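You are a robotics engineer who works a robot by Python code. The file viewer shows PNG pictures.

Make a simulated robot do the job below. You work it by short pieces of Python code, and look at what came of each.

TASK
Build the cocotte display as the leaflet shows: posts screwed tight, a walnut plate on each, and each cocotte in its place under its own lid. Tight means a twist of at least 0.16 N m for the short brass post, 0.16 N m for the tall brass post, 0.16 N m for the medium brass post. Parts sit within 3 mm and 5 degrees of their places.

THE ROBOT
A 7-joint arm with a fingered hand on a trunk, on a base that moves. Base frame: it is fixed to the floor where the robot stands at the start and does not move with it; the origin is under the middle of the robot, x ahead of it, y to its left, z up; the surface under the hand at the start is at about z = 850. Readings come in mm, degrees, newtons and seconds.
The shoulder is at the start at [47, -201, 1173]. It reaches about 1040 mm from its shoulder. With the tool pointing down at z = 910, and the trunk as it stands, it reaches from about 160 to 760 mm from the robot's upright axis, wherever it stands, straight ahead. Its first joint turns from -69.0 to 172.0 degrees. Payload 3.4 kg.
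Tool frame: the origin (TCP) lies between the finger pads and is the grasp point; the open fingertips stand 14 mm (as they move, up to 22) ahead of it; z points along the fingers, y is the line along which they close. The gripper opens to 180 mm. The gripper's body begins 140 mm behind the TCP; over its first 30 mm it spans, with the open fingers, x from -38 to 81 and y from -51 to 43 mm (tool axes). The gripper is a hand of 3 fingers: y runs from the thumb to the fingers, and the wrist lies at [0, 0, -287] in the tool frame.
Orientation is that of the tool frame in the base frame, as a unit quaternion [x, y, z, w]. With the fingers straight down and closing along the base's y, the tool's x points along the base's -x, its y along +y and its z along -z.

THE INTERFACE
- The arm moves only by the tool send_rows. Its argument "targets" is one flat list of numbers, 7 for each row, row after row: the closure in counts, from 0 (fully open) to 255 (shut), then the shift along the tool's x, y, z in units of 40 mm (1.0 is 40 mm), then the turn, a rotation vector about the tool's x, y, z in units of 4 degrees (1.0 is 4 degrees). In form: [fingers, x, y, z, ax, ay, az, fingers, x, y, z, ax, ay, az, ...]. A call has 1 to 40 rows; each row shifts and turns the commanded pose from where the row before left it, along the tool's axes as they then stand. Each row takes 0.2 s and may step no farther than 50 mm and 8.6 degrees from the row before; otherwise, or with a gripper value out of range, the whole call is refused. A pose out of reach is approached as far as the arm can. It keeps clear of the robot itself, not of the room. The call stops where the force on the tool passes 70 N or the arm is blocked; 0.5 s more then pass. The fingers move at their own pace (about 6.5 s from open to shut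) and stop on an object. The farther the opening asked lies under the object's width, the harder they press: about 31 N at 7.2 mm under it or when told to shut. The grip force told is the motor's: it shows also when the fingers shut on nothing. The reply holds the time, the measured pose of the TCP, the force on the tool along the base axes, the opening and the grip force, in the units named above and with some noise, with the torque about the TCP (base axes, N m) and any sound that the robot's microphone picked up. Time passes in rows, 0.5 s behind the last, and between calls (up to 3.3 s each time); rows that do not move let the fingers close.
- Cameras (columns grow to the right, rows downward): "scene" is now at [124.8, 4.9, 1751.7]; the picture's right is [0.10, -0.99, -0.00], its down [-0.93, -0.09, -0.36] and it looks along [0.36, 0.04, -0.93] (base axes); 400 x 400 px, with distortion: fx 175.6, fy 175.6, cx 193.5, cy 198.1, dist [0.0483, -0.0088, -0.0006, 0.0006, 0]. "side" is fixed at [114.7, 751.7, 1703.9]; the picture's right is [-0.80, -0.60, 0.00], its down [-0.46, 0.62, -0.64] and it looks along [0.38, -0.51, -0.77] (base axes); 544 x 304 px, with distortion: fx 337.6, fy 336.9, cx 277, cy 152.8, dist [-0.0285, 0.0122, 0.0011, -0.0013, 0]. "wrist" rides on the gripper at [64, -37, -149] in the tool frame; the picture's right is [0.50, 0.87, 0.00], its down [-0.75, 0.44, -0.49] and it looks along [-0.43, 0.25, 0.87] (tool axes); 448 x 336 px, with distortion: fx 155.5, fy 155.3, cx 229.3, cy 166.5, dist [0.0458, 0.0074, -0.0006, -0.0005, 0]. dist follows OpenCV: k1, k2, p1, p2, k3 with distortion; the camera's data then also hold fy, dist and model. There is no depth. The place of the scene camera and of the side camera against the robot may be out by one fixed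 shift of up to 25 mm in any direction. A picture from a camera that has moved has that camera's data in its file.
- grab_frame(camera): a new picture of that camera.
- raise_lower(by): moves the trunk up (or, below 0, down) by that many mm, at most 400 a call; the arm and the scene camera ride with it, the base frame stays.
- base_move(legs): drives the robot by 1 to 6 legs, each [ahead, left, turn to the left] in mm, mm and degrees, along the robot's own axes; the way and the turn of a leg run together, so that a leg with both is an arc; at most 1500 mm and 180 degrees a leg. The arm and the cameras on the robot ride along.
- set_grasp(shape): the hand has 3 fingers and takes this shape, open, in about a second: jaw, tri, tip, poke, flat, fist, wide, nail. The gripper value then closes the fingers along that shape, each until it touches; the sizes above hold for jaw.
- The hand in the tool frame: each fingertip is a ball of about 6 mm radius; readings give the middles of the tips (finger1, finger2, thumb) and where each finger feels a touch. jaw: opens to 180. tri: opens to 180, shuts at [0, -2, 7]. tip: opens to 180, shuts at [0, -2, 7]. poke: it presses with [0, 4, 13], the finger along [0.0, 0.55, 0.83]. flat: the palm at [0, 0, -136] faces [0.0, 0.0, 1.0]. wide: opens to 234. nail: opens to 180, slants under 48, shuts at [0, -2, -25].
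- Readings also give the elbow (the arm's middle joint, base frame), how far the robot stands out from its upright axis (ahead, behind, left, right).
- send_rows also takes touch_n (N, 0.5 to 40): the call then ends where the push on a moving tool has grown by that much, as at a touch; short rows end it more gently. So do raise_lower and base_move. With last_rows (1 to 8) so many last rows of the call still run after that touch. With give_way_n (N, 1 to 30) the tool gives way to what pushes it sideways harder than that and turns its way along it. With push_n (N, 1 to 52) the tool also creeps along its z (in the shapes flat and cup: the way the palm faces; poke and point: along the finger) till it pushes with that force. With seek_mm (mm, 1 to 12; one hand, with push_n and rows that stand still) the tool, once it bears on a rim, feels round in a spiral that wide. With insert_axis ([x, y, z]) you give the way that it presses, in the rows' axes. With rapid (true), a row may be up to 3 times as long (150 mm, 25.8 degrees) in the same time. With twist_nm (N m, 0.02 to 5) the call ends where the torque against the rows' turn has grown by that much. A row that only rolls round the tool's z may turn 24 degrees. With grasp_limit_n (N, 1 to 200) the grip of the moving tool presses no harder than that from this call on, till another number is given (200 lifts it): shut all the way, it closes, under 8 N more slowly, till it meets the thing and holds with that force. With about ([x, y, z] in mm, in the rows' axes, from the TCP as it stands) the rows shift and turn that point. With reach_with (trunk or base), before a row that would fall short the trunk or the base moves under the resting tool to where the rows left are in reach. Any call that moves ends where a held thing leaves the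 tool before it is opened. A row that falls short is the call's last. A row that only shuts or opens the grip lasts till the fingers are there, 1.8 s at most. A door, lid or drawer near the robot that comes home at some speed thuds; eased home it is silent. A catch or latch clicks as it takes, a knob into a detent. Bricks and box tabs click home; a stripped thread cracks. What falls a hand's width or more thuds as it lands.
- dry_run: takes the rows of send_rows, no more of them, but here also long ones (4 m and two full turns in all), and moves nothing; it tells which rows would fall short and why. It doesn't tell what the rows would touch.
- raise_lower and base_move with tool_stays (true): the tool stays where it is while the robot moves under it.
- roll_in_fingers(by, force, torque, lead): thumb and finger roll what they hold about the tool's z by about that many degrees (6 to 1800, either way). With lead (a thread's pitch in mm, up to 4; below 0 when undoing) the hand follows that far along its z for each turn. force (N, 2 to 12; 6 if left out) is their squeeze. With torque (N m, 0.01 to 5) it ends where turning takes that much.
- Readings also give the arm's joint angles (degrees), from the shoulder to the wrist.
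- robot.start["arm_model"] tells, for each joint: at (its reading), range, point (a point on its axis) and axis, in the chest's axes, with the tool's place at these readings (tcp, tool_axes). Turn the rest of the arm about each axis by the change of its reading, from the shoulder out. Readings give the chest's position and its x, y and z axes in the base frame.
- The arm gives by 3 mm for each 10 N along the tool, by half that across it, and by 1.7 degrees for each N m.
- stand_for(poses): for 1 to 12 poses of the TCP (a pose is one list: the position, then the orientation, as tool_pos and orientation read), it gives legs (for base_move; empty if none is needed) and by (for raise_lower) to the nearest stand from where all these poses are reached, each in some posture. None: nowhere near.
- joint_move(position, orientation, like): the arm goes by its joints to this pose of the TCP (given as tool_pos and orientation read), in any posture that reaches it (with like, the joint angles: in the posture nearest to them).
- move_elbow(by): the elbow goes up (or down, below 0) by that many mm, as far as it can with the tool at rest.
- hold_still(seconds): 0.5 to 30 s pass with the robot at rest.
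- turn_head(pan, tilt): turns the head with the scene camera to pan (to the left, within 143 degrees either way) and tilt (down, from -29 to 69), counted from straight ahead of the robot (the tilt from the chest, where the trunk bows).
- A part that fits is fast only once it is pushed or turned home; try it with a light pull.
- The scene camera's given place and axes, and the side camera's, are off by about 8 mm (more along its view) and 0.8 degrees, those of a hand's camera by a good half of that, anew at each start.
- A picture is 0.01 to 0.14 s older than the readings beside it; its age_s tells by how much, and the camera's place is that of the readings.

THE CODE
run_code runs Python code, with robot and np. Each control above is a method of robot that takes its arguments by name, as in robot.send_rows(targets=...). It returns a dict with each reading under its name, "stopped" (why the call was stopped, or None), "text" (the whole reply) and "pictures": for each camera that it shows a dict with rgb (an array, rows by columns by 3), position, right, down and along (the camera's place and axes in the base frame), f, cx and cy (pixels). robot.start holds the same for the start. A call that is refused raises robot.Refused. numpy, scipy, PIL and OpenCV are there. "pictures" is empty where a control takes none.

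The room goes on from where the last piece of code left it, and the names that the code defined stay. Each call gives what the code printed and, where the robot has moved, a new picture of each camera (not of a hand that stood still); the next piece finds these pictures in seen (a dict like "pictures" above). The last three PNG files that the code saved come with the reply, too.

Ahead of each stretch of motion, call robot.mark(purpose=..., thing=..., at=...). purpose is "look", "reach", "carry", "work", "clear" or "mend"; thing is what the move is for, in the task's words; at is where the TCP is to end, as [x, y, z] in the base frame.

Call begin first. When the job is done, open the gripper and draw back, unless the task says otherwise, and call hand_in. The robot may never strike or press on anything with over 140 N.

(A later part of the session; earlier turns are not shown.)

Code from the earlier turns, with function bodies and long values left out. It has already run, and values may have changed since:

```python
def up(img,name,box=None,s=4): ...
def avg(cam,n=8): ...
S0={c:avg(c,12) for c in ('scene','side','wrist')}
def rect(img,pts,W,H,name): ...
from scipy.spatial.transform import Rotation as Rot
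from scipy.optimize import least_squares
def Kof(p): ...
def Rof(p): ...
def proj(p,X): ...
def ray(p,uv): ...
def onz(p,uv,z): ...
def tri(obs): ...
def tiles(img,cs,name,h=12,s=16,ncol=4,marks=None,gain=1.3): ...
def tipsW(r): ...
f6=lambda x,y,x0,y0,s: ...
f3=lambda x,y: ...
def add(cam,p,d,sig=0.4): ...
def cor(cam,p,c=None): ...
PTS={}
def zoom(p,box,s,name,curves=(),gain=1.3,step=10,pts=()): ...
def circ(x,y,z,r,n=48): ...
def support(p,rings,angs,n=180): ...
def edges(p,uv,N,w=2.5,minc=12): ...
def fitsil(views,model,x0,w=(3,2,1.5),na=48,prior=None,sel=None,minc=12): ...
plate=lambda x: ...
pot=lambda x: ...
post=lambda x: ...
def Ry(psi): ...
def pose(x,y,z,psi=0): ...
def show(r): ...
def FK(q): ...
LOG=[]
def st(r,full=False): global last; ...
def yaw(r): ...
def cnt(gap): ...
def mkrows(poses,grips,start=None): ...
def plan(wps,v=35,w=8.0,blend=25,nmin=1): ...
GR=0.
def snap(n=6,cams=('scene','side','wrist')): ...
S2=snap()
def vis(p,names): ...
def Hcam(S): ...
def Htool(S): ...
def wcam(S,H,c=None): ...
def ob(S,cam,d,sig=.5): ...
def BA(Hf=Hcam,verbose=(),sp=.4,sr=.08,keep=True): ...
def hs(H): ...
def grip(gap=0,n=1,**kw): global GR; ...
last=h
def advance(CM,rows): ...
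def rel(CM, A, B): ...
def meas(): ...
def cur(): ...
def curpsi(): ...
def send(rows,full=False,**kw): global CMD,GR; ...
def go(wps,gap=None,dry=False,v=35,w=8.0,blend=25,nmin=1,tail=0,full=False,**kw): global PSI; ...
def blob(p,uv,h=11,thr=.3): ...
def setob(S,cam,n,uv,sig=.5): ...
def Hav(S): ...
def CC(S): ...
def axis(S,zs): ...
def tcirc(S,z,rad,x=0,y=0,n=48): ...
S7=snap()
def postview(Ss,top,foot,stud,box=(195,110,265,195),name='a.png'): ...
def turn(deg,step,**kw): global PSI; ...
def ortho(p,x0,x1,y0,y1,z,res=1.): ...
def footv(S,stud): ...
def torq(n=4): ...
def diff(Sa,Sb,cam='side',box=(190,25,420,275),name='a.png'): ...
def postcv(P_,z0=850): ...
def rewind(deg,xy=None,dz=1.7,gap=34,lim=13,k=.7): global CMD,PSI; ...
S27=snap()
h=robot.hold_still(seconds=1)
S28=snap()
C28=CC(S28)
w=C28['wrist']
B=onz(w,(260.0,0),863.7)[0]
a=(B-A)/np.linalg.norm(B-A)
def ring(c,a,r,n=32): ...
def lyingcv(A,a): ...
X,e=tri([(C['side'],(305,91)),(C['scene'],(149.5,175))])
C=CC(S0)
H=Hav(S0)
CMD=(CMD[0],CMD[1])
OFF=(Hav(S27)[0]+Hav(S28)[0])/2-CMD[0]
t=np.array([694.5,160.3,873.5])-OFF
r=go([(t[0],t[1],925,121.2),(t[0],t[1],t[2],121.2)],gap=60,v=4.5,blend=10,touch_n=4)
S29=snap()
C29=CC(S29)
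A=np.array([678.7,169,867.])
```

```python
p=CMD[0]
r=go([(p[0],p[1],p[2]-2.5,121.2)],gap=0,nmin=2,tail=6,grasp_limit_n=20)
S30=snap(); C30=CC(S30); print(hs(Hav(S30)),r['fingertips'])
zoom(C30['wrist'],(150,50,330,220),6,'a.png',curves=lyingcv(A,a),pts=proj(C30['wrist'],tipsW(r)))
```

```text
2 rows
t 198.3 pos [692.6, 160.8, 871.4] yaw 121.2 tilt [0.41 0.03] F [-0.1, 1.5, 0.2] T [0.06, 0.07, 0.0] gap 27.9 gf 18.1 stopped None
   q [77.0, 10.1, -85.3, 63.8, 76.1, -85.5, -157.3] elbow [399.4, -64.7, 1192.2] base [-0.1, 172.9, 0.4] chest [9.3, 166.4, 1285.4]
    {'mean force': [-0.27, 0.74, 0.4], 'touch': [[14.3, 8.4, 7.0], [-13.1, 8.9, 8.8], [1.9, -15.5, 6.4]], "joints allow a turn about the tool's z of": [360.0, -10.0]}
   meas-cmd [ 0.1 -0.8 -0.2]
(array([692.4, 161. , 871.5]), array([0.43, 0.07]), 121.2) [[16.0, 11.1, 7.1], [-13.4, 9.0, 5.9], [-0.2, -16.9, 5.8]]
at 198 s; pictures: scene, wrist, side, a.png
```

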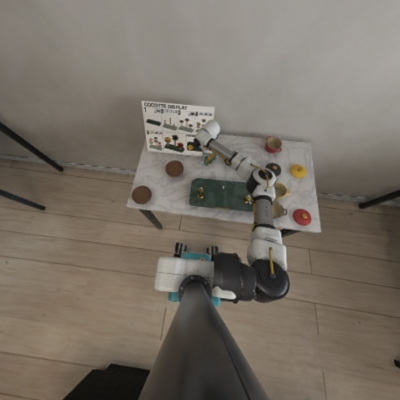

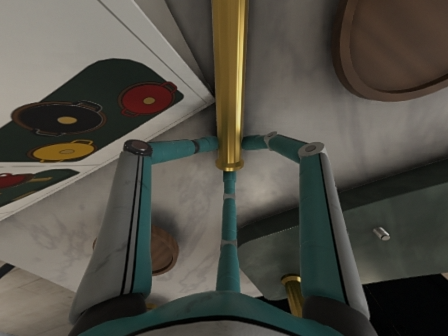

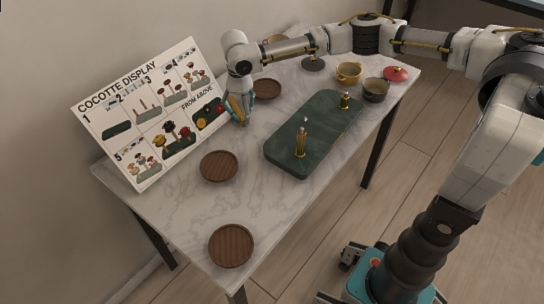

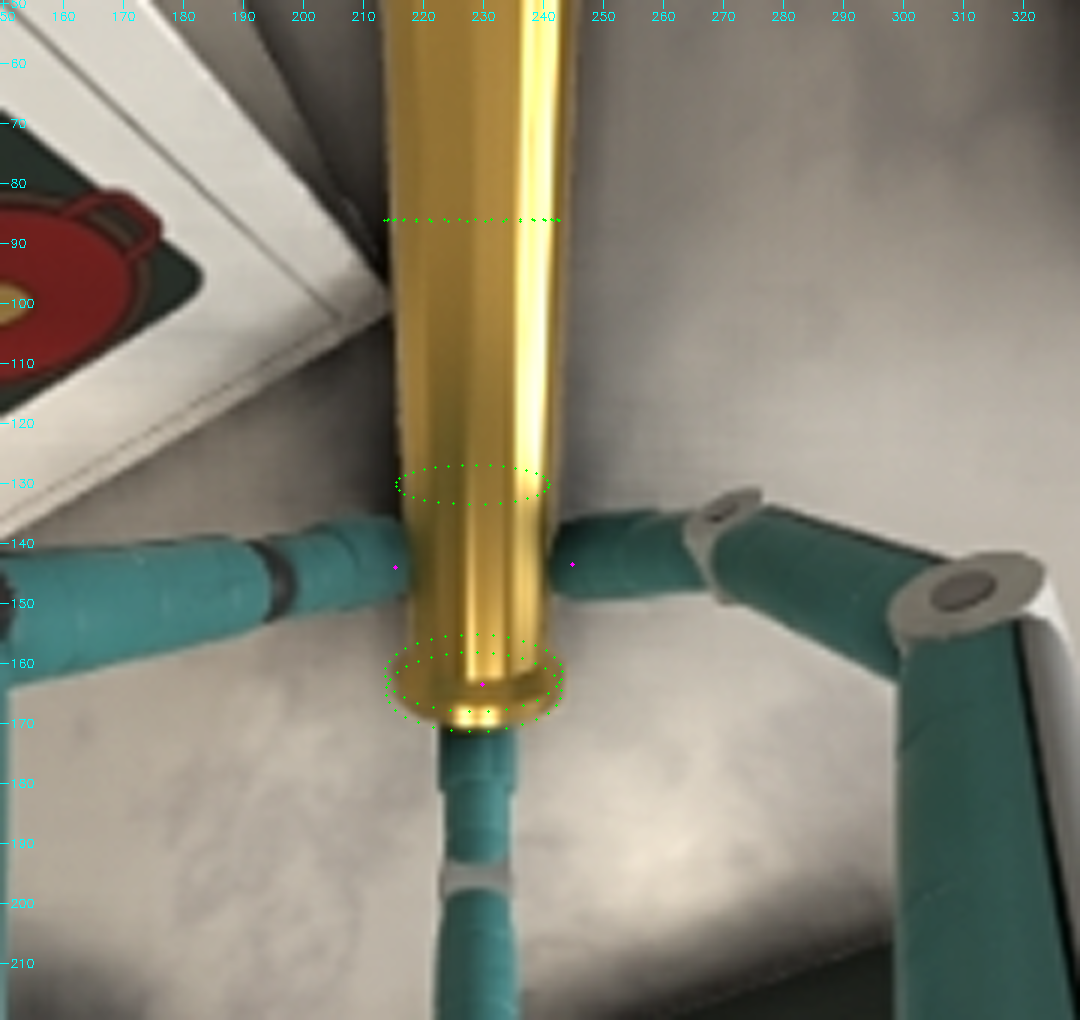

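```python
Z=np.array([0,0,1.])
def azv(d): return np.array([np.cos(np.radians(d)),np.sin(np.radians(d)),0])
def sidepose(F,a,n,s,p,sg,oy=6.3):
    c,sn=np.cos(np.radians(p)),np.sin(np.radians(p)); z=-(c*n+sn*a); x=sg*(c*a-sn*n); y=np.cross(z,x)
    return F+s*a-7*z+oy*y,Rot.from_matrix(np.c_[x,y,z])
def FKw(q,r=None):
    r=last if r is None else r
    Cx=np.array(r['chest axes']).T; c=np.array(r['chest position']); t,Rt,pts=FK(q); return c+Cx@t,Rot.from_matrix(Cx@Rt),c+pts@Cx.T
def IK(H,q0,wz=0.0,ez=None):
    def f(q):
        t,R,pts=FKw(q); e=[(t-H[0])*10,np.degrees((R*H[1].inv()).as_rotvec())*30,(q-q0)*.1]
        if ez is not None: e.append([(pts[3][2]-(pts[1][2]+pts[5][2])/2-ez)*wz])
        return np.concatenate(e)
    return least_squares(f,q0).x
from scipy.spatial.transform import Slerp
def seg(H0,H1,n):
    sl=Slerp([0,1],Rot.concatenate([H0[1],H1[1]])); return [(H0[0]+(H1[0]-H0[0])*t,sl(t)) for t in np.linspace(0,1,n+1)[1:]]
F1=np.array([612,245,865.]); a1=azv(-70)
for sg in (1,-1):
  for az,P_ in ((5,(625,70)),(15,(625,100))):
    Hp=sidepose(F1,a1,Z,92,15,sg); Hl=(Hp[0]+[0,0,140],Hp[1]); Hf=sidepose(np.array([*P_,850.]),Z,-azv(az),92,15,sg); Hu=(Hf[0]+[0,0,70],Hf[1])
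    q=np.array(last['joint angles']); q[6]=-140 if sg==1 else 40
    print(sg,az)
    for i,H in enumerate([Hp,Hl]+seg(Hl,Hu,8)+[Hf]):
        q=IK(H,q,.1,0)
        if i in (0,1,3,5,7,9,10): print('  ',q.round(),FKw(q)[2][[3,5]].round().tolist())
```

```text
1 5
   [  79.   22.  -90.   77.   93.  -75. -147.] [[385.0, -149.0, 1210.0], [664.0, 85.0, 1149.0]]
   [  91.   24.  -87.   81.  101.  -84. -143.] [[389.0, -161.0, 1286.0], [664.0, 85.0, 1289.0]]
   [  92.   29.  -92.  103.   79.  -82. -142.] [[376.0, -193.0, 1289.0], [569.0, 121.0, 1292.0]]
   [  89.   34.  -99.  120.   50.  -85. -143.] [[361.0, -222.0, 1269.0], [471.0, 128.0, 1252.0]]
   [  83.   40. -110.  128.   15.  -86. -149.] [[336.0, -256.0, 1233.0], [389.0, 101.0, 1178.0]]
   [  74.   49. -117.  125.  -24.  -77. -158.] [[285.0, -302.0, 1190.0], [342.0, 39.0, 1088.0]]
   [  67.   46. -118.  116.  -31.  -75. -153.] [[282.0, -289.0, 1153.0], [342.0, 39.0, 1018.0]]
1 15
   [  79.   22.  -90.   77.   93.  -75. -147.] [[385.0, -149.0, 1210.0], [664.0, 85.0, 1149.0]]
   [  91.   24.  -87.   81.  101.  -84. -143.] [[389.0, -161.0, 1286.0], [664.0, 85.0, 1289.0]]
   [  92.   30.  -92.  104.   78.  -80. -143.] [[375.0, -197.0, 1289.0], [566.0, 118.0, 1291.0]]
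   [  89.   35. -100.  121.   48.  -80. -146.] [[357.0, -230.0, 1268.0], [466.0, 120.0, 1249.0]]
   [  83.   42. -111.  128.   11.  -77. -153.] [[327.0, -268.0, 1231.0], [388.0, 86.0, 1175.0]]
   [  73.   51. -115.  123.  -28.  -63. -160.] [[271.0, -315.0, 1190.0], [352.0, 20.0, 1088.0]]
   [  65.   49. -115.  114.  -37.  -61. -154.] [[269.0, -302.0, 1153.0], [352.0, 20.0, 1018.0]]
-1 5
   [ 79.  20. -89.  73.  93. -75.  31.] [[390.0, -135.0, 1209.0], [675.0, 89.0, 1149.0]]
   [ 91.  22. -87.  77. 101. -84.  35.] [[394.0, -148.0, 1286.0], [675.0, 89.0, 1289.0]]
   [ 92.  28. -92. 101.  79. -82.  38.] [[380.0, -184.0, 1290.0], [578.0, 127.0, 1292.0]]
   [ 89.  33. -99. 118.  50. -85.  37.] [[366.0, -213.0, 1269.0], [476.0, 137.0, 1252.0]]
   [  84.   38. -110.  127.   15.  -87.   31.] [[343.0, -246.0, 1233.0], [391.0, 111.0, 1178.0]]
   [  75.   46. -118.  125.  -23.  -79.   22.] [[296.0, -291.0, 1190.0], [341.0, 52.0, 1088.0]]
   [  68.   44. -119.  116.  -30.  -77.   27.] [[292.0, -278.0, 1153.0], [341.0, 52.0, 1018.0]]
-1 15
   [ 79.  20. -89.  73.  93. -75.  31.] [[390.0, -135.0, 1209.0], [675.0, 89.0, 1149.0]]
   [ 91.  22. -87.  77. 101. -84.  35.] [[394.0, -148.0, 1286.0], [675.0, 89.0, 1289.0]]
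   [ 92.  28. -92. 102.  78. -80.  36.] [[379.0, -188.0, 1289.0], [574.0, 125.0, 1291.0]]
   [  89.   34. -100.  120.   48.  -80.   35.] [[362.0, -221.0, 1268.0], [470.0, 129.0, 1249.0]]
   [  83.   40. -111.  128.   11.  -78.   28.] [[334.0, -259.0, 1231.0], [389.0, 96.0, 1175.0]]
   [  73.   49. -116.  123.  -28.  -65.   20.] [[281.0, -306.0, 1189.0], [349.0, 33.0, 1088.0]]
   [  66.   47. -116.  115.  -36.  -63.   26.] [[278.0, -293.0, 1153.0], [349.0, 33.0, 1018.0]]
at 198 s; pictures: none, as the robot has not moved
```

```python
robot.mark(purpose='mend',thing='tall brass post',at=[617,230,872])
r=go([(680,166,880,117),(640,200,881,95),(617,231,880,80),(617,231,872,80)],v=10,w=4,blend=10)
S31=snap(); C31=CC(S31); print(hs(Hav(S31)),r['fingertips'])
zoom(C31['wrist'],(150,0,330,220),5,'a.png',curves=lyingcv(np.array([612,245,867.]),a1-[0,0,.025]))
zoom(C31['side'],(210,100,290,170),12,'b.png',curves=lyingcv(np.array([612,245,867.]),a1-[0,0,.025]))
```

```text
14 rows
t 201.5 pos [618.3, 228.4, 872.7] yaw 80.2 tilt [ 0.3  -0.35] F [0.3, 0.1, -3.2] T [0.05, 0.02, 0.0] gap 27.4 gf 19.6 stopped None
   q [73.5, 9.6, -83.8, 79.1, 71.8, -90.1, -101.5] elbow [392.6, -63.2, 1174.4] base [-0.1, 172.9, 0.4] chest [9.5, 166.4, 1285.2]
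    {'touch': [[14.8, 7.7, 6.8], [-12.8, 8.1, 9.3], [1.6, -14.8, 6.6]], "joints allow a turn about the tool's z of": [310.0, -70.0]}
   meas-cmd [ 1.3 -2.6  0.7]
(array([618.5, 229. , 872.6]), array([ 0.29, -0.35]), 80.2) [[17.2, 9.8, 6.8], [-13.5, 9.0, 6.1], [-0.2, -16.9, 5.8]]
at 202 s; pictures: scene, wrist, side, a.png, b.png
```

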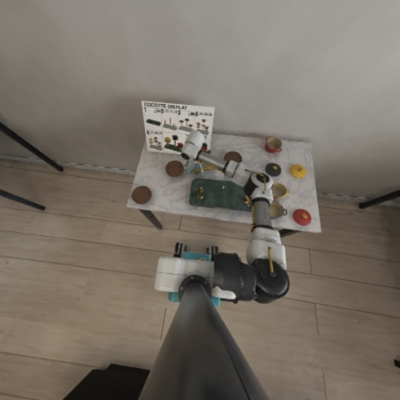

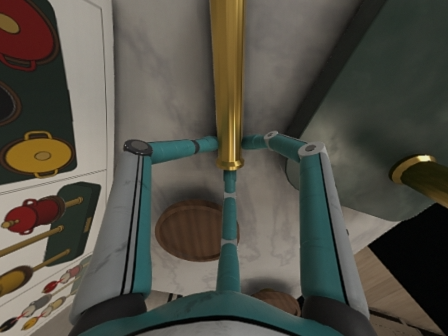

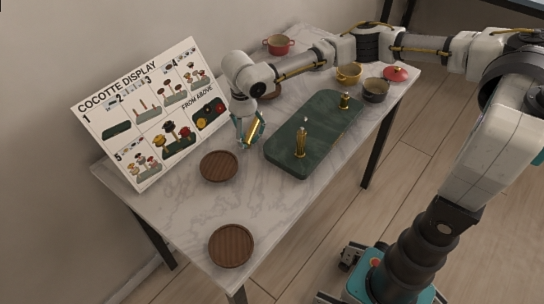

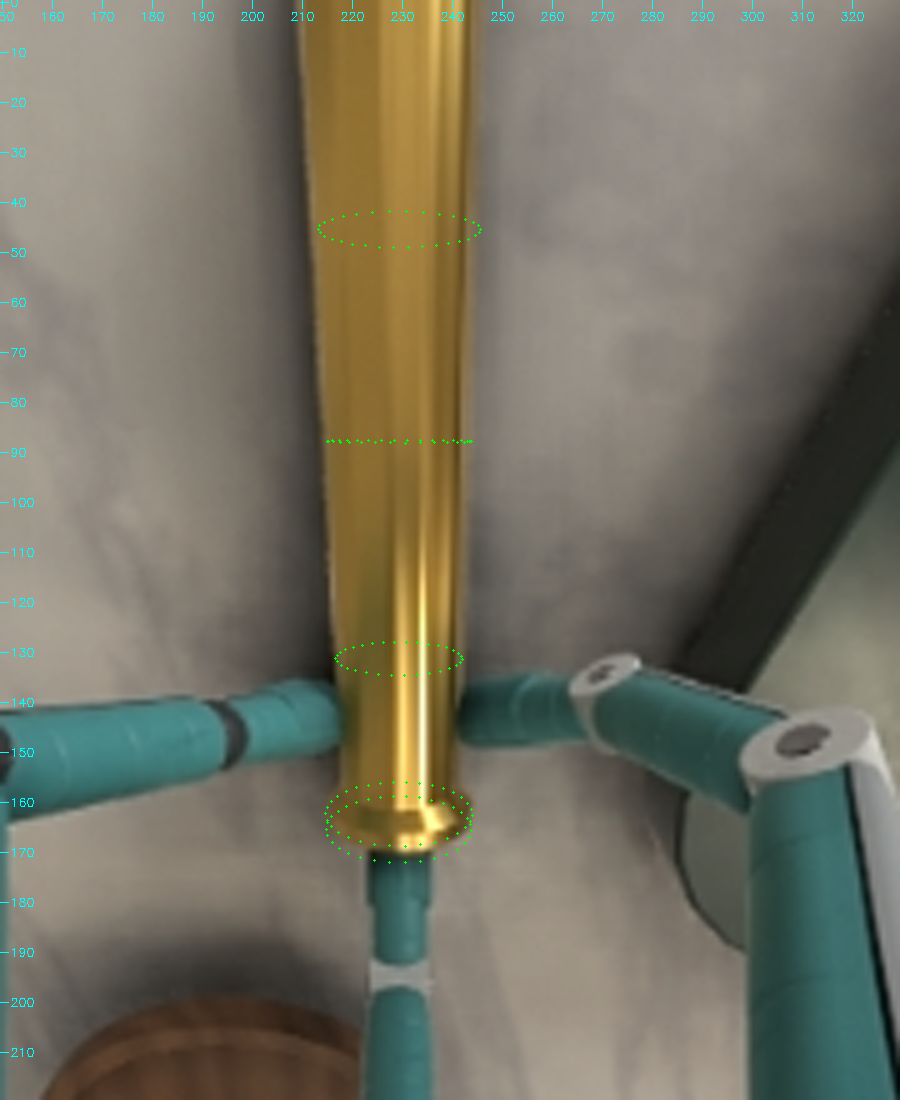

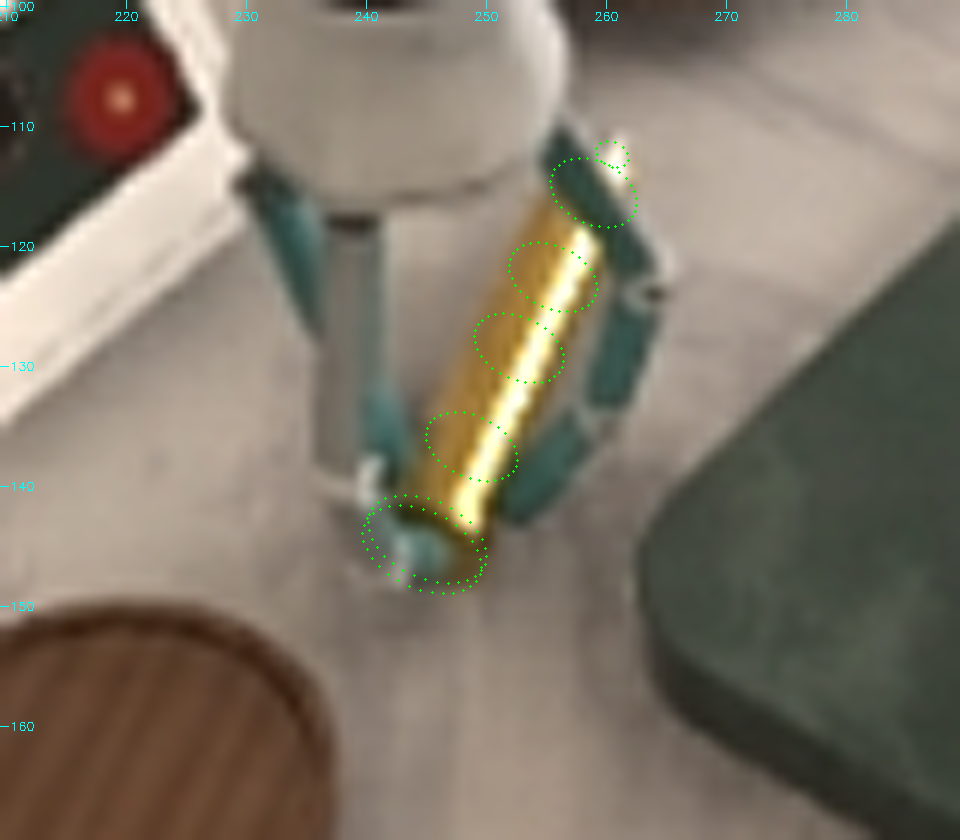

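```python
def planp(Hs,v=30,w=6,blend=25,start=None):
    W=[CMD if start is None else start]+list(Hs)
    def mix(A_,B_,t): return A_[0]+(B_[0]-A_[0])*t,A_[1]*Rot.from_rotvec(t*(A_[1].inv()*B_[1]).as_rotvec())
    pts=[W[0]]
    for i in range(1,len(W)-1):
        a_,b,c=W[i-1],W[i],W[i+1]; la=np.linalg.norm(b[0]-a_[0])+1e-6; lc=np.linalg.norm(c[0]-b[0])+1e-6
        s=mix(b,a_,min(blend/la,.5)); e=mix(b,c,min(blend/lc,.5))
        for t in np.linspace(0,1,12): pts.append(mix(mix(s,b,t),mix(b,e,t),t))
    pts.append(W[-1])
    c=np.r_[0,np.cumsum([max(np.linalg.norm(b[0]-a_[0])/v,np.degrees((a_[1].inv()*b[1]).magnitude())/w)+1e-9 for a_,b in zip(pts,pts[1:])])]
    n=1
    while True:
        k=np.arange(n); sp=np.minimum(1,np.minimum((k+1)/3,(n-k)/4))
        if sp.sum()>=c[-1]: break
        n+=1
    out=[]
    for s in np.cumsum(sp)/sp.sum()*c[-1]:
        i=min(np.searchsorted(c,s,side='right')-1,len(pts)-2); out.append(mix(pts[i],pts[i+1],min(1,(s-c[i])/(c[i+1]-c[i]))))
    return out
def gop(Hs,gap=None,dry=False,v=30,w=6,blend=25,tail=0,**kw):
    Q=planp(Hs,v,w,blend); g=GR if gap is None else cnt(gap); rows=mkrows(Q,[g]*len(Q))+[g,0,0,0,0,0,0]*tail
    if dry:
        r=robot.dry_run(targets=rows); print(len(Q),r.get('text',r)); return
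    print(len(Q),'rows'); return send(rows,**kw)
p=CMD[0]
rows=mkrows([(p-[0,0,1.2],CMD[1]),(p-[0,0,2.4],CMD[1]),(p-[0,0,2.4],CMD[1]),(p-[0,0,2.4],CMD[1])],[255,255,255,cnt(62)])
r=send(rows)
OFF=np.array([1.3,-1.6,.4])
F1=np.array([613,243.5,867.]); a1=azv(-69.3)-[0,0,.025]; n1=np.cross(a1,np.cross(Z,a1)); n1/=np.linalg.norm(n1)
Hp=sidepose(F1,a1,n1,92,15,1)
Ha=(Hp[0]-OFF-45*Hp[1].apply([0,0,1]),Hp[1])
robot.mark(purpose='mend',thing='tall brass post',at=Hp[0].tolist())
r=gop([(CMD[0]+[0,0,48],CMD[1]),Ha],gap=95,v=12,w=5,blend=15)
S32=snap(); C32=CC(S32); print(hs(Hav(S32)),Hav(S32)[0]-CMD[0],r['fingertips'])
zoom(C32['wrist'],(130,30,330,230),5,'a.png',curves=lyingcv(F1,a1))
```

```text
t 203.4 pos [618.4, 228.9, 869.2] yaw 80.2 tilt [ 0.19 -0.59] F [-0.6, -0.7, 0.1] T [-0.03, 0.02, 0.0] gap 62.8 gf 0.1 stopped None
   q [73.3, 9.4, -84.0, 78.8, 71.6, -89.9, -101.5] elbow [391.6, -60.7, 1171.9] base [-0.2, 172.9, 0.4] chest [9.1, 166.4, 1285.2]
    {'mean force': [0.18, -0.06, 1.43], "joints allow a turn about the tool's z of": [310.0, -70.0]}
   meas-cmd [ 1.4 -2.1 -0.4]
14 rows
t 206.7 pos [643.8, 141.5, 915.3] yaw 110.7 tilt [-5.48 14.83] F [-0.2, 0.1, -0.6] T [0.01, 0.02, 0.0] gap 93.3 gf 0.1 stopped None
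   q [73.8, 23.6, -74.3, 79.4, 86.0, -86.7, -147.5] elbow [376.3, -158.1, 1186.8] base [-0.1, 172.9, 0.4] chest [10.7, 165.2, 1284.1]
    {"joints allow a turn about the tool's z of": [320.0, -20.0]}
   meas-cmd [ 0.3 -1.6  1.1]
(array([644.1, 141.5, 915.1]), array([-5.47, 14.78]), 110.7) [ 0.62 -1.53  0.95] [[46.2, 27.6, 7.5], [-46.1, 25.8, 7.6], [0.1, -53.6, 7.4]]
at 207 s; pictures: scene, wrist, side, a.png
```

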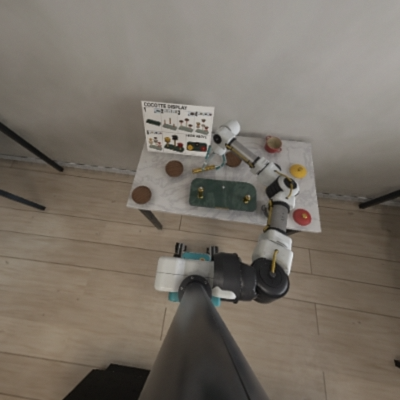

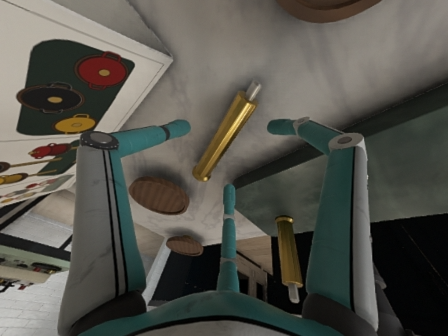

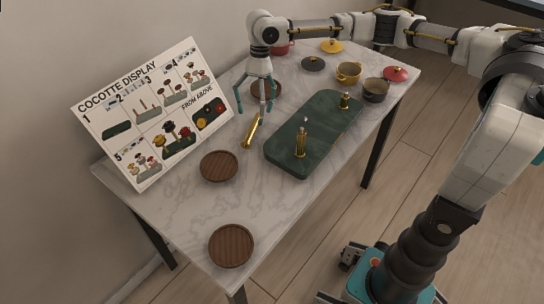

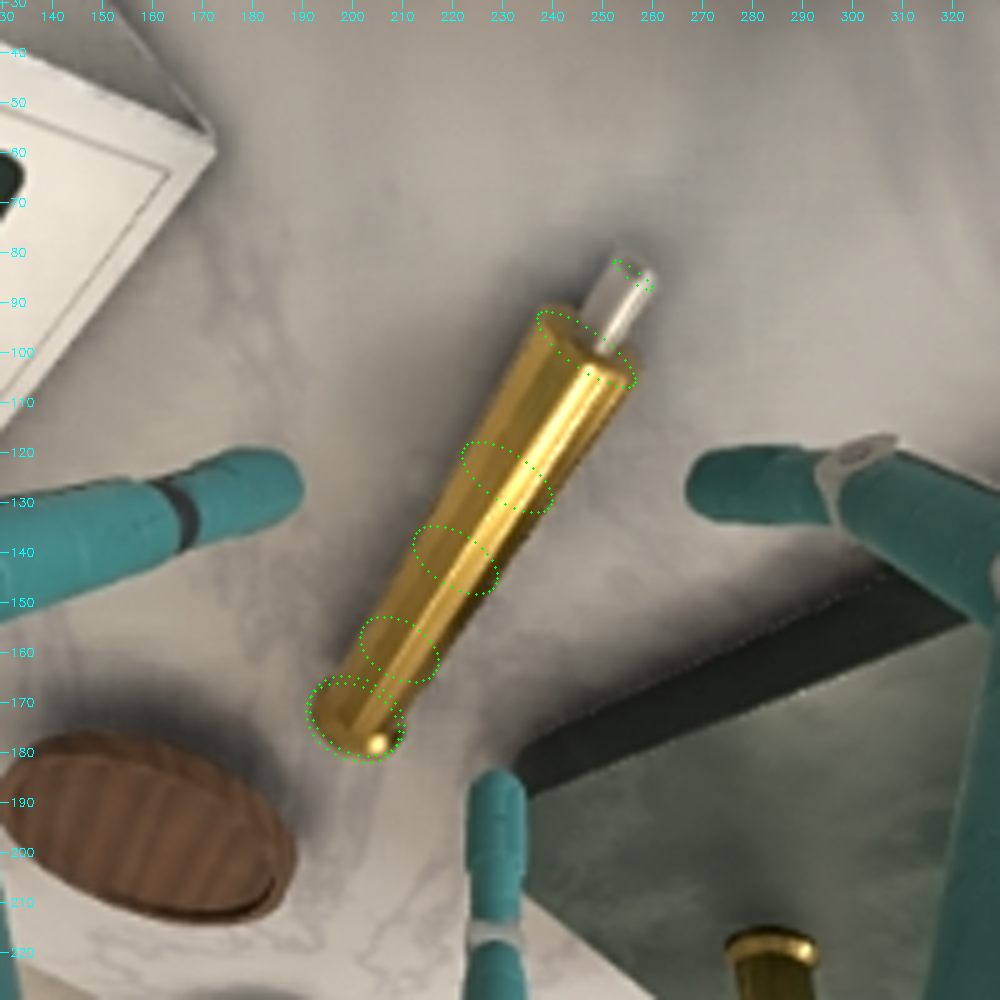

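```python
F1=np.array([613.3,242.7,867.])
OFF=np.array([.8,-1.5,.7])
SG,PP=104,12
Hp=sidepose(F1,a1,n1,SG,PP,1,7.5); Hp=(Hp[0]+[0,0,1.3],Hp[1])
Pst=np.array([645,80,850.])
Hf=sidepose(Pst,Z,-azv(5),SG,PP,1,7)
Hl=(Hp[0]+[0,0,130],Hp[1]); Hu=(Hf[0]+[0,0,60],Hf[1])
Q=[Hp,Hl]+seg(Hl,Hu,12)+[Hf]
print(robot.dry_run(targets=mkrows(Q,[GR]*len(Q)))['text'])
for ez in (0,-30,-60):
    q=np.array(last['joint angles'])
    for H in Q: q=IK(H,q,.3,ez); 
    print(ez,q.round(),FKw(q)[2][[3,5]].round().tolist())
```

```text
every row is in reach
fingertips at the last pose, as now bent (base frame): [[658.0, 46.0, 1000.0], [640.0, 45.0, 910.0], [642.0, 126.0, 955.0]]
0 [  67.   44. -117.  113.  -32.  -75. -152.] [[293.0, -279.0, 1150.0], [359.0, 48.0, 1015.0]]
-30 [  59.   45. -107.  113.  -34.  -72. -158.] [[271.0, -284.0, 1120.0], [359.0, 48.0, 1015.0]]
-60 [  50.   45.  -96.  113.  -36.  -69. -164.] [[247.0, -285.0, 1090.0], [359.0, 48.0, 1015.0]]
at 207 s; pictures: scene, wrist, side
```

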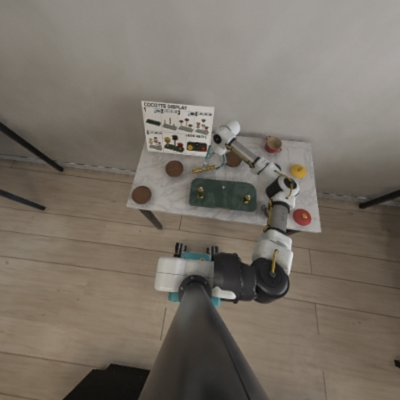

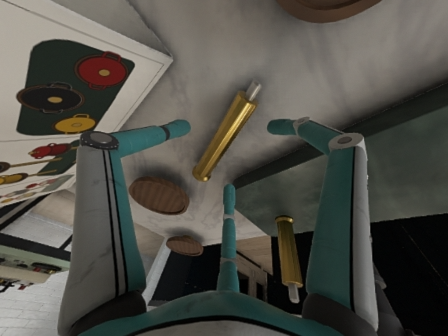

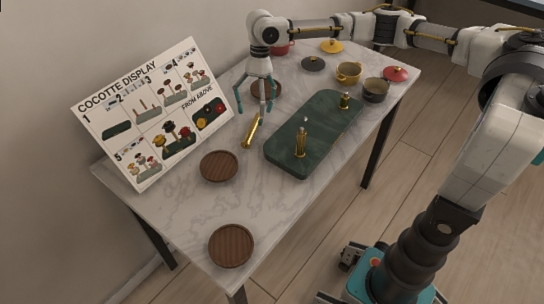

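```python
robot.mark(purpose='mend',thing='tall brass post',at=Hp[0].tolist())
zt=Hp[1].apply([0,0,1])
r=gop([(Hp[0]-OFF-28*zt,Hp[1]),(Hp[0]-OFF,Hp[1])],gap=56,v=4.5,w=2,blend=6,touch_n=4)
S33=snap(); C33=CC(S33); print(hs(Hav(S33)),Hav(S33)[0]-Hp[0],tipsW(r))
zoom(C33['wrist'],(150,50,330,230),5,'a.png',curves=lyingcv(F1,a1))
```

```text
13 rows
t 209.7 pos [644.7, 139.9, 872.7] yaw 110.9 tilt [-4.29 12.22] F [-0.2, 0.0, 0.0] T [-0.02, 0.01, 0.0] gap 56.1 gf 0.0 stopped None
   q [71.3, 22.4, -76.7, 78.6, 81.7, -84.2, -147.3] elbow [372.5, -148.1, 1165.0] base [-0.1, 172.9, 0.4] chest [10.6, 165.3, 1284.1]
    {"joints allow a turn about the tool's z of": [360.0, -20.0]}
   meas-cmd [ 1.9 -2.8  0.9]
(array([645. , 140.5, 872.7]), array([-4.3 , 12.24]), 110.8) [ 1.36 -0.72  0.19] [[638.48 108.6  859.14]
 [618.16 163.03 872.42]
 [676.75 153.09 866.14]]
at 210 s; pictures: scene, wrist, side, a.png
```

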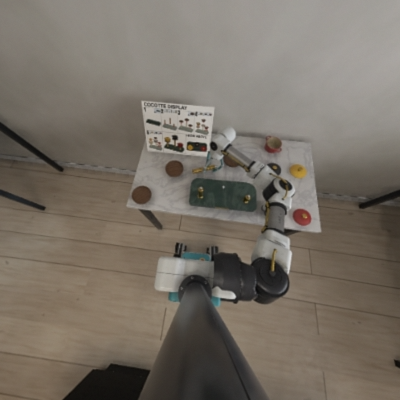

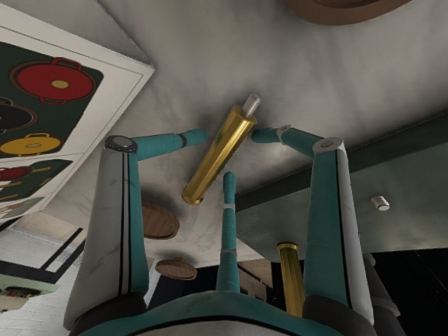

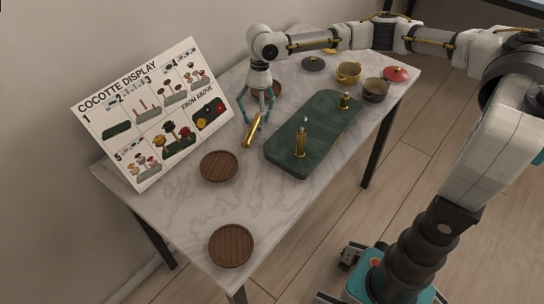

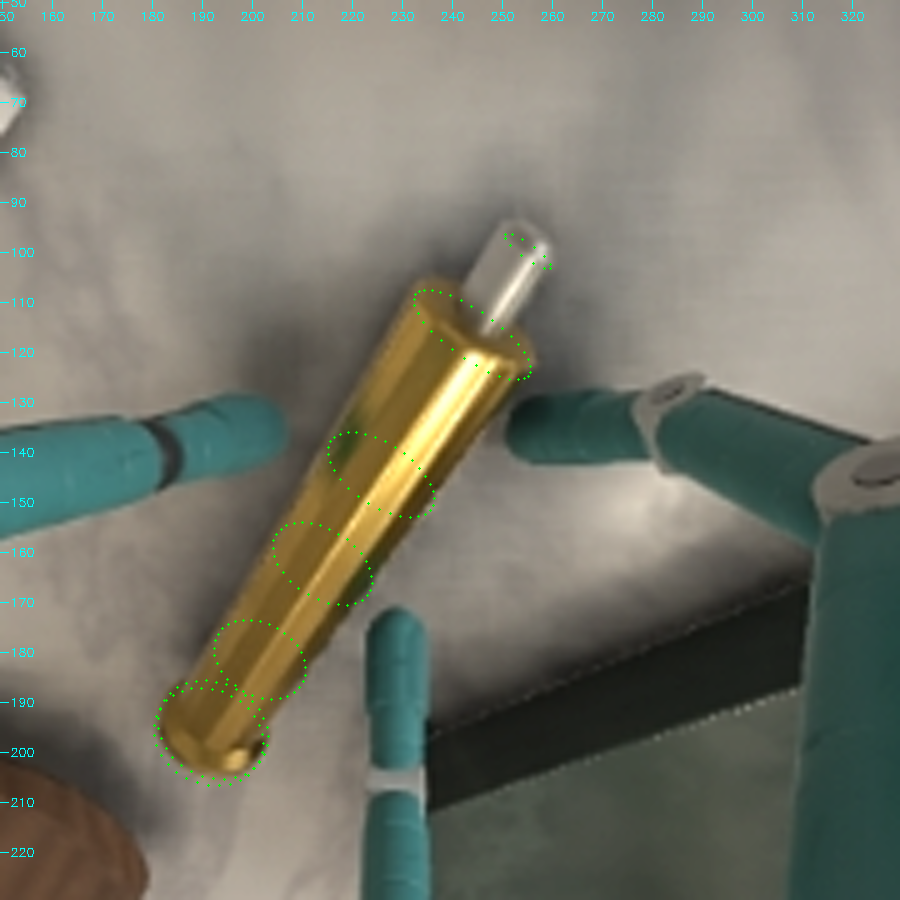

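```python
rows=mkrows([CMD,(CMD[0]-[0,0,1.0],CMD[1])],[255,255])+[255,0,0,0,0,0,0]*6
r=send(rows,grasp_limit_n=25)
S34=snap(); C34=CC(S34); print(hs(Hav(S34)),r['fingertips'],tipsW(r))
zoom(C34['wrist'],(150,50,330,230),5,'a.png',curves=lyingcv(F1,a1))
```

```text
t 213.1 pos [642.6, 141.3, 873.0] yaw 110.9 tilt [-4.39 12.29] F [-2.7, -0.7, 4.3] T [0.0, 0.06, 0.03] gap 31.0 gf 25.4 stopped None
   q [71.3, 22.3, -76.7, 78.4, 81.7, -84.3, -147.5] elbow [373.0, -148.0, 1165.6] base [-0.2, 172.9, 0.4] chest [8.6, 166.0, 1285.6]
    {'mean force': [-2.26, -0.58, 3.68], 'touch': [[4.3, 5.3, 7.2], [-3.5, 4.7, 9.8], [-0.2, -21.9, 7.3]], "joints allow a turn about the tool's z of": [360.0, -20.0]}
   meas-cmd [-0.2 -1.4  2.2]
(array([643.1, 141.3, 872.7]), array([-4.36, 12.28]), 110.8) [[4.5, 7.7, 2.9], [-4.4, 7.9, 4.1], [1.0, -25.0, 5.7]] [[636.74 135.09 869.12]
 [633.38 143.38 869.97]
 [665.88 150.49 867.34]]
at 213 s; pictures: scene, wrist, side, a.png
```

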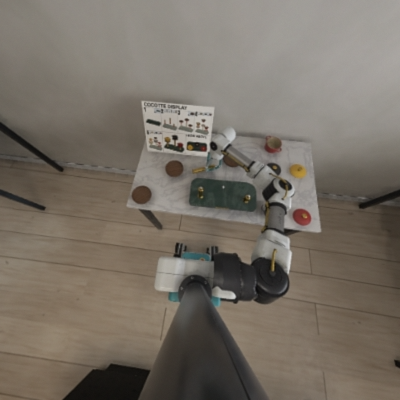

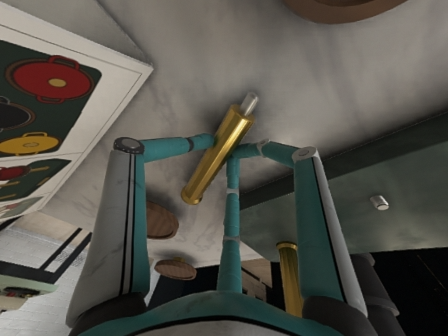

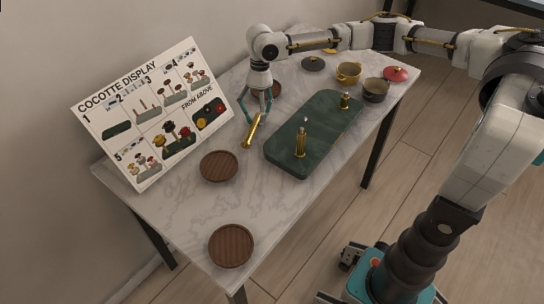

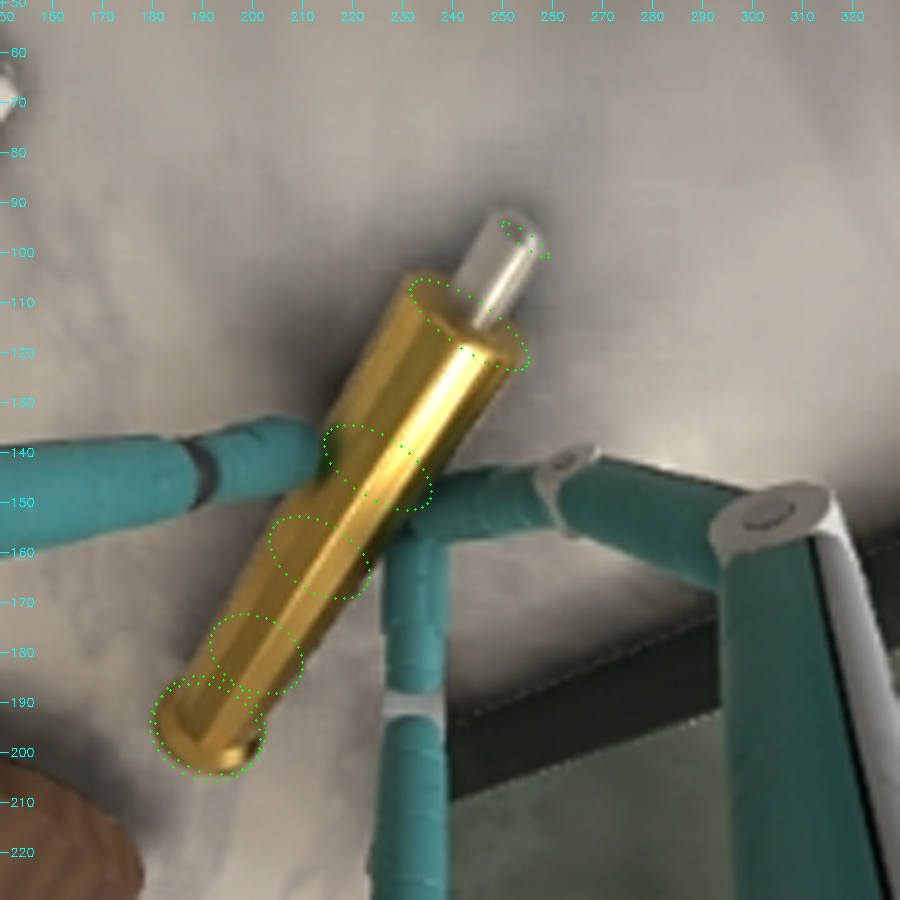

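```python
H=Hav(S34); tc=H[0]+H[1].apply(np.array(r['touch'])); print(tc)
F2=F1+2.2*a1
for X in np.vstack([tipsW(r),tc]):
    d=X-F2; print('s %.1f lat %.1f up %.1f'%(d@a1,d@np.cross(n1,a1),d@n1))
zoom(C34['wrist'],(190,115,270,185),14,'a.png',pts=proj(C34['wrist'],np.vstack([H[0]+H[1].apply(np.array(r['fingertips']))])),curves=[tc],gain=1.8)
zoom(C34['side'],(235,95,280,150),20,'b.png',pts=proj(C34['side'],tipsW(r)),gain=1.8)
print(robot.hold_still(seconds=0.5)['text'])
```

```text
[[639.09 137.01 864.66]
 [636.75 144.88 863.91]
 [662.96 150.78 865.72]]
s 106.7 lat -16.1 up 4.8
s 97.7 lat -16.3 up 5.5
s 102.6 lat 16.6 up 3.0
s 105.8 lat -13.2 up 0.4
s 97.7 lat -12.6 up -0.6
s 101.4 lat 14.0 up 1.3
clock: 213.6
tool_pos: [642.8, 141.5, 873.1]
orientation: [0.818, -0.564, -0.093, -0.067]
force: [-3.2, -0.7, 4.7]
mean force: [-3.09, -0.58, 3.47]
ft_torque: [-0.02, 0.05, 0.01]
finger_gap: 30.6
grasp_force: 25.1
shape: jaw
fingertips: [[5.2, 7.3, 3.2], [-4.4, 7.9, 4.1], [1.0, -25.0, 5.7]]
touch: [[3.5, 4.0, 6.4], [-4.2, 5.2, 8.9], [0.4, -22.4, 6.7]]
joint angles: [71.3, 22.3, -76.7, 78.4, 81.7, -84.3, -147.5]
elbow: [373.0, -148.0, 1165.6]
trunk travel left (down, up): [-391.0, 151.0]
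robot x, y, heading: [-0.2, 172.9, 0.4]
stands out: [735.0, 260.0, 252.0, 402.0]
chest position: [8.6, 166.0, 1285.6]
chest axes: [[0.9998, 0.0019, -0.0204], [-0.0019, 1.0, 0.0032], [0.0204, -0.0032, 0.9998]]
head pan, tilt: [5.8, 68.8]
at 214 s; pictures: scene, wrist, side, a.png, b.png
```

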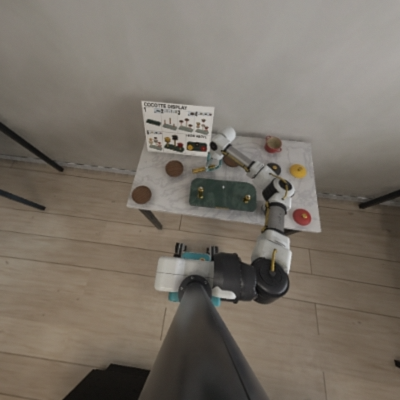

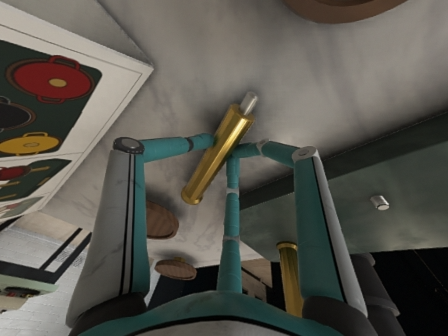

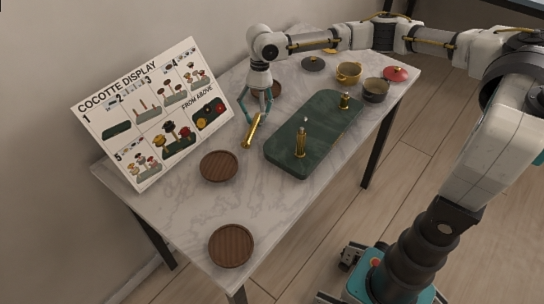

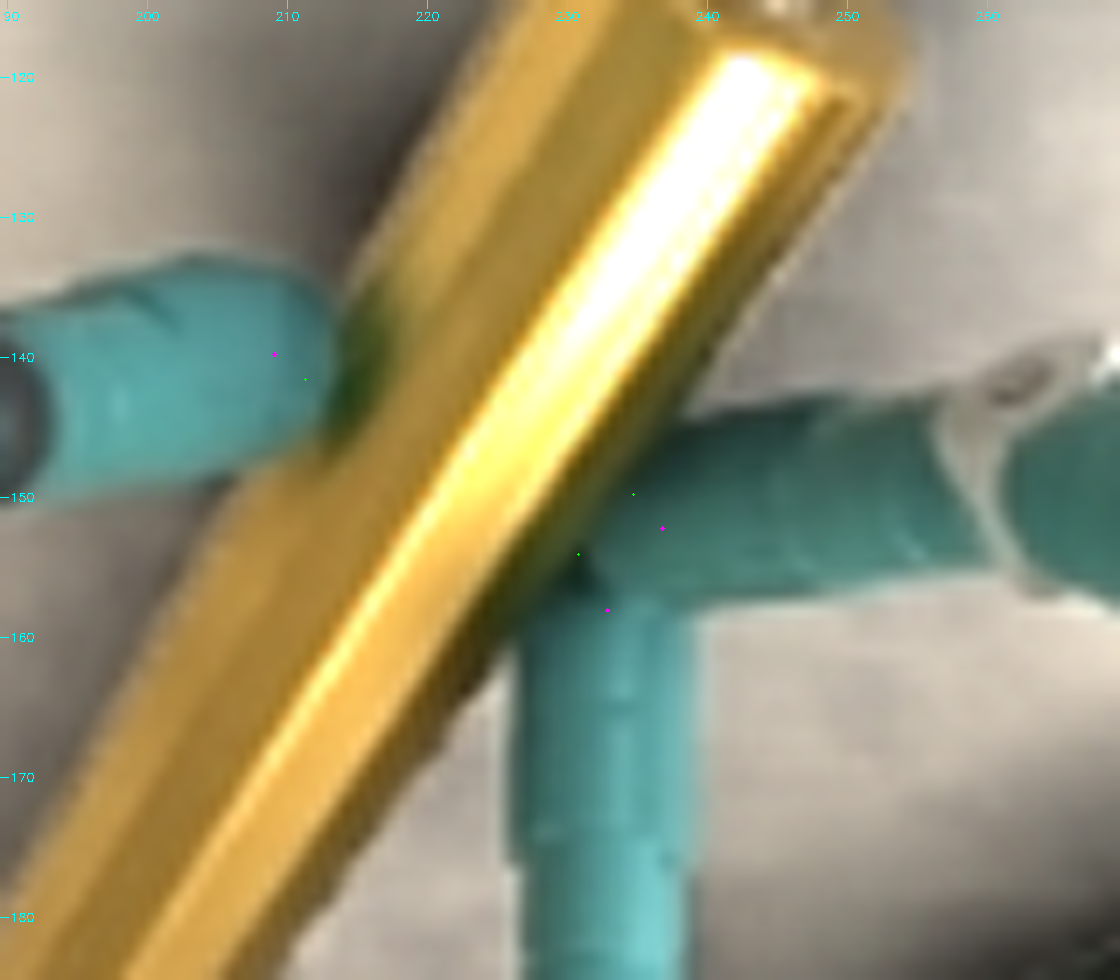

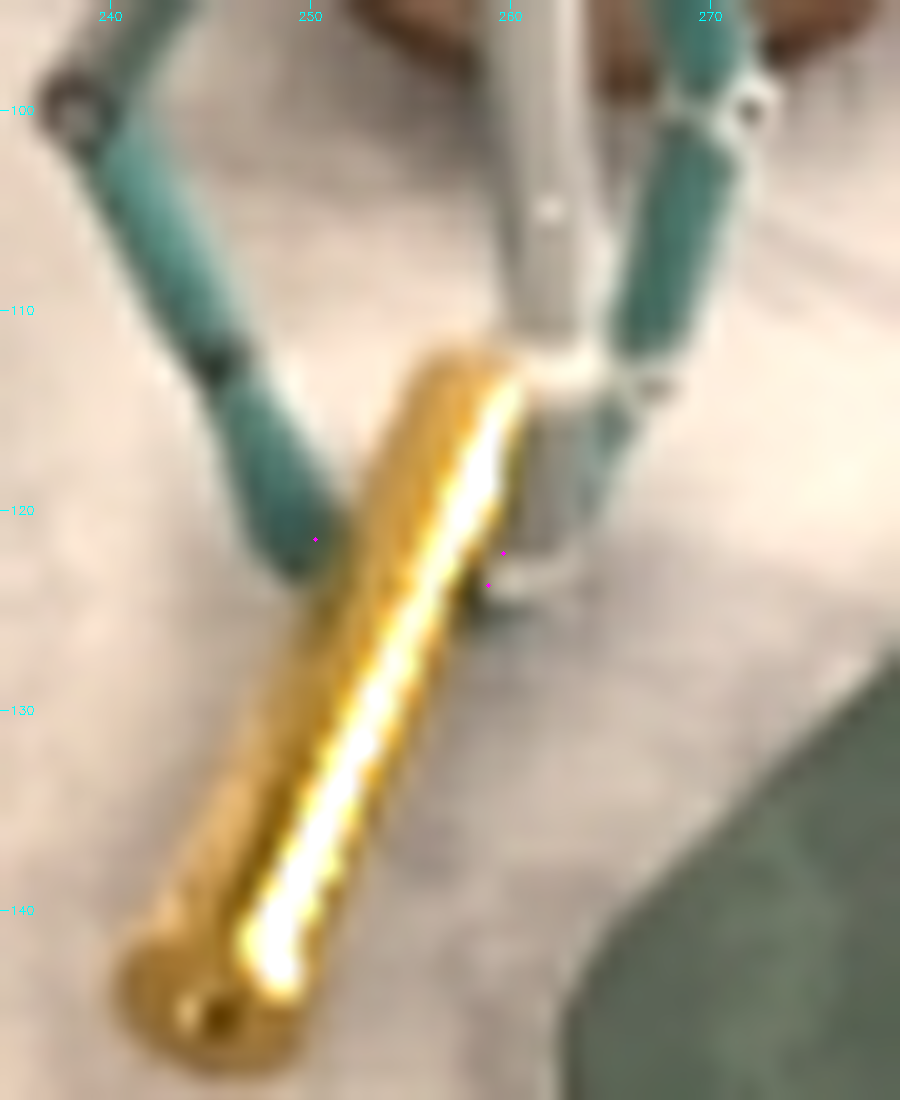

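```python
H=Hav(S34); Ft=H[1].inv().apply(F2-H[0]); at=H[1].inv().apply(a1/np.linalg.norm(a1)); print(Ft,at)
Rf=Hf[1]; v_=Rf.apply(at); Rf=Rot.from_rotvec(np.cross(v_,Z))*Rf
sl=Slerp([0,1],Rot.concatenate([CMD[1],Rf]))
def standpath(t,hgt):
    R=sl(t); ax=R.apply(at); F=F2+(Pst-F2)*t; F[2]=850+hgt+17*np.sqrt(max(0,1-ax[2]**2)); return F-R.apply(Ft),R
def sd_(P_,A_,B_):
    d=B_-A_; t=np.clip((P_-A_)@d/(d@d),0,1); return np.linalg.norm(P_-(A_+t[:,None]*d),axis=1)
def body(H,q):
    pts=FKw(q)[2]; Wc=H[0]+H[1].apply([0,0,-287]); f=pts[5]-pts[3]; f/=np.linalg.norm(f); o=np.cross(H[1].apply([0,0,1]),f); o/=np.linalg.norm(o)
    L=lambda A_,B_,r_:[(*(A_+(B_-A_)*t),r_) for t in np.linspace(0,1,8)]
    T=lambda x:H[0]+H[1].apply(x)
    B_=L(T([0,0,-140]),Wc,45)+L(Wc,Wc-65*o,50)+L(Wc-66*o,pts[3],45)+[(*T([68,-39,-162]),20)]
    for d in ([.866,.5,0],[-.866,.5,0],[0,-1,0]): B_+=[(*T(75*np.array(d)+[0,0,-69]),9)]
    return np.array(B_)
q=np.array(last['joint angles'])
for t in np.linspace(0,1,9):
    H_=standpath(t,12 if t<1 else 0); q=IK(H_,q,.3,-45); B_=body(H_,q)
    print(round(t,2),H_[0].round(),q.round(),'M %.0f S %.0f low %.0f'%((sd_(B_[:,:3],PTS['sL'],PTS['qL'])-B_[:,3]-13).min(),(sd_(B_[:,:3],PTS['sR'],PTS['qR'])-B_[:,3]-13).min(),(B_[:,2]-B_[:,3]).min()))
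robot.mark(purpose='mend',thing='tall brass post',at=Hf[0].tolist())
sh=lambda H_:(H_[0]-OFF,H_[1])
r=gop([sh(standpath(0.02,8)),sh(standpath(.1,10))],v=5,w=3,blend=4,tail=2)
S35=snap(); C35=CC(S35); H=Hav(S35); print(r['fingertips'])
zoom(C35['wrist'],(150,50,330,230),5,'a.png',curves=lyingcv(H[0]+H[1].apply(Ft),H[1].apply(at)))
```

```text
[-99.2   -8.09  29.08] [ 0.98  0.   -0.2 ]
0.0 [643. 141. 884.] [  73.   22.  -78.   77.   84.  -84. -148.] M 126 S 174 low 927
0.12 [656. 127. 901.] [  75.   25.  -82.   86.   75.  -83. -148.] M 124 S 184 low 952
0.25 [666. 116. 918.] [  76.   27.  -85.   95.   64.  -83. -148.] M 121 S 187 low 959
0.38 [671. 106. 934.] [  76.   30.  -89.  103.   51.  -83. -149.] M 118 S 182 low 956
0.5 [672.  99. 947.] [  75.   32.  -93.  110.   37.  -84. -150.] M 84 S 168 low 950
0.62 [668.  93. 958.] [  72.   35.  -97.  115.   21.  -84. -153.] M 57 S 149 low 942
0.75 [661.  87. 964.] [  69.   38. -101.  117.    4.  -82. -156.] M 49 S 124 low 931
0.88 [650.  80. 967.] [  63.   42. -104.  117.  -15.  -78. -159.] M 51 S 99 low 919
1.0 [637.  71. 953.] [  54.   45. -101.  112.  -36.  -70. -161.] M 66 S 76 low 895
9 rows
t 215.9 pos [654.3, 129.2, 894.6] yaw 117.0 tilt [2.79 7.14] F [-0.4, 0.7, -2.7] T [-0.07, -0.01, 0.01] gap 29.8 gf 25.0 stopped None
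   q [74.2, 24.6, -80.4, 86.0, 75.5, -83.8, -146.9] elbow [375.0, -160.6, 1185.2] base [-0.1, 172.9, 0.4] chest [10.7, 166.2, 1284.7]
    {'mean force': [0.12, 0.14, -2.48], 'touch': [[4.9, 3.2, 6.8], [-2.8, 3.9, 9.0], [-0.4, -22.9, 7.4]], "joints allow a turn about the tool's z of": [360.0, -20.0]}
   meas-cmd [ 1.  -1.8 -0.4]
[[6.5, 5.8, 4.4], [-2.7, 7.5, 4.1], [-0.8, -26.3, 5.7]]
at 216 s; pictures: scene, wrist, side, a.png
```

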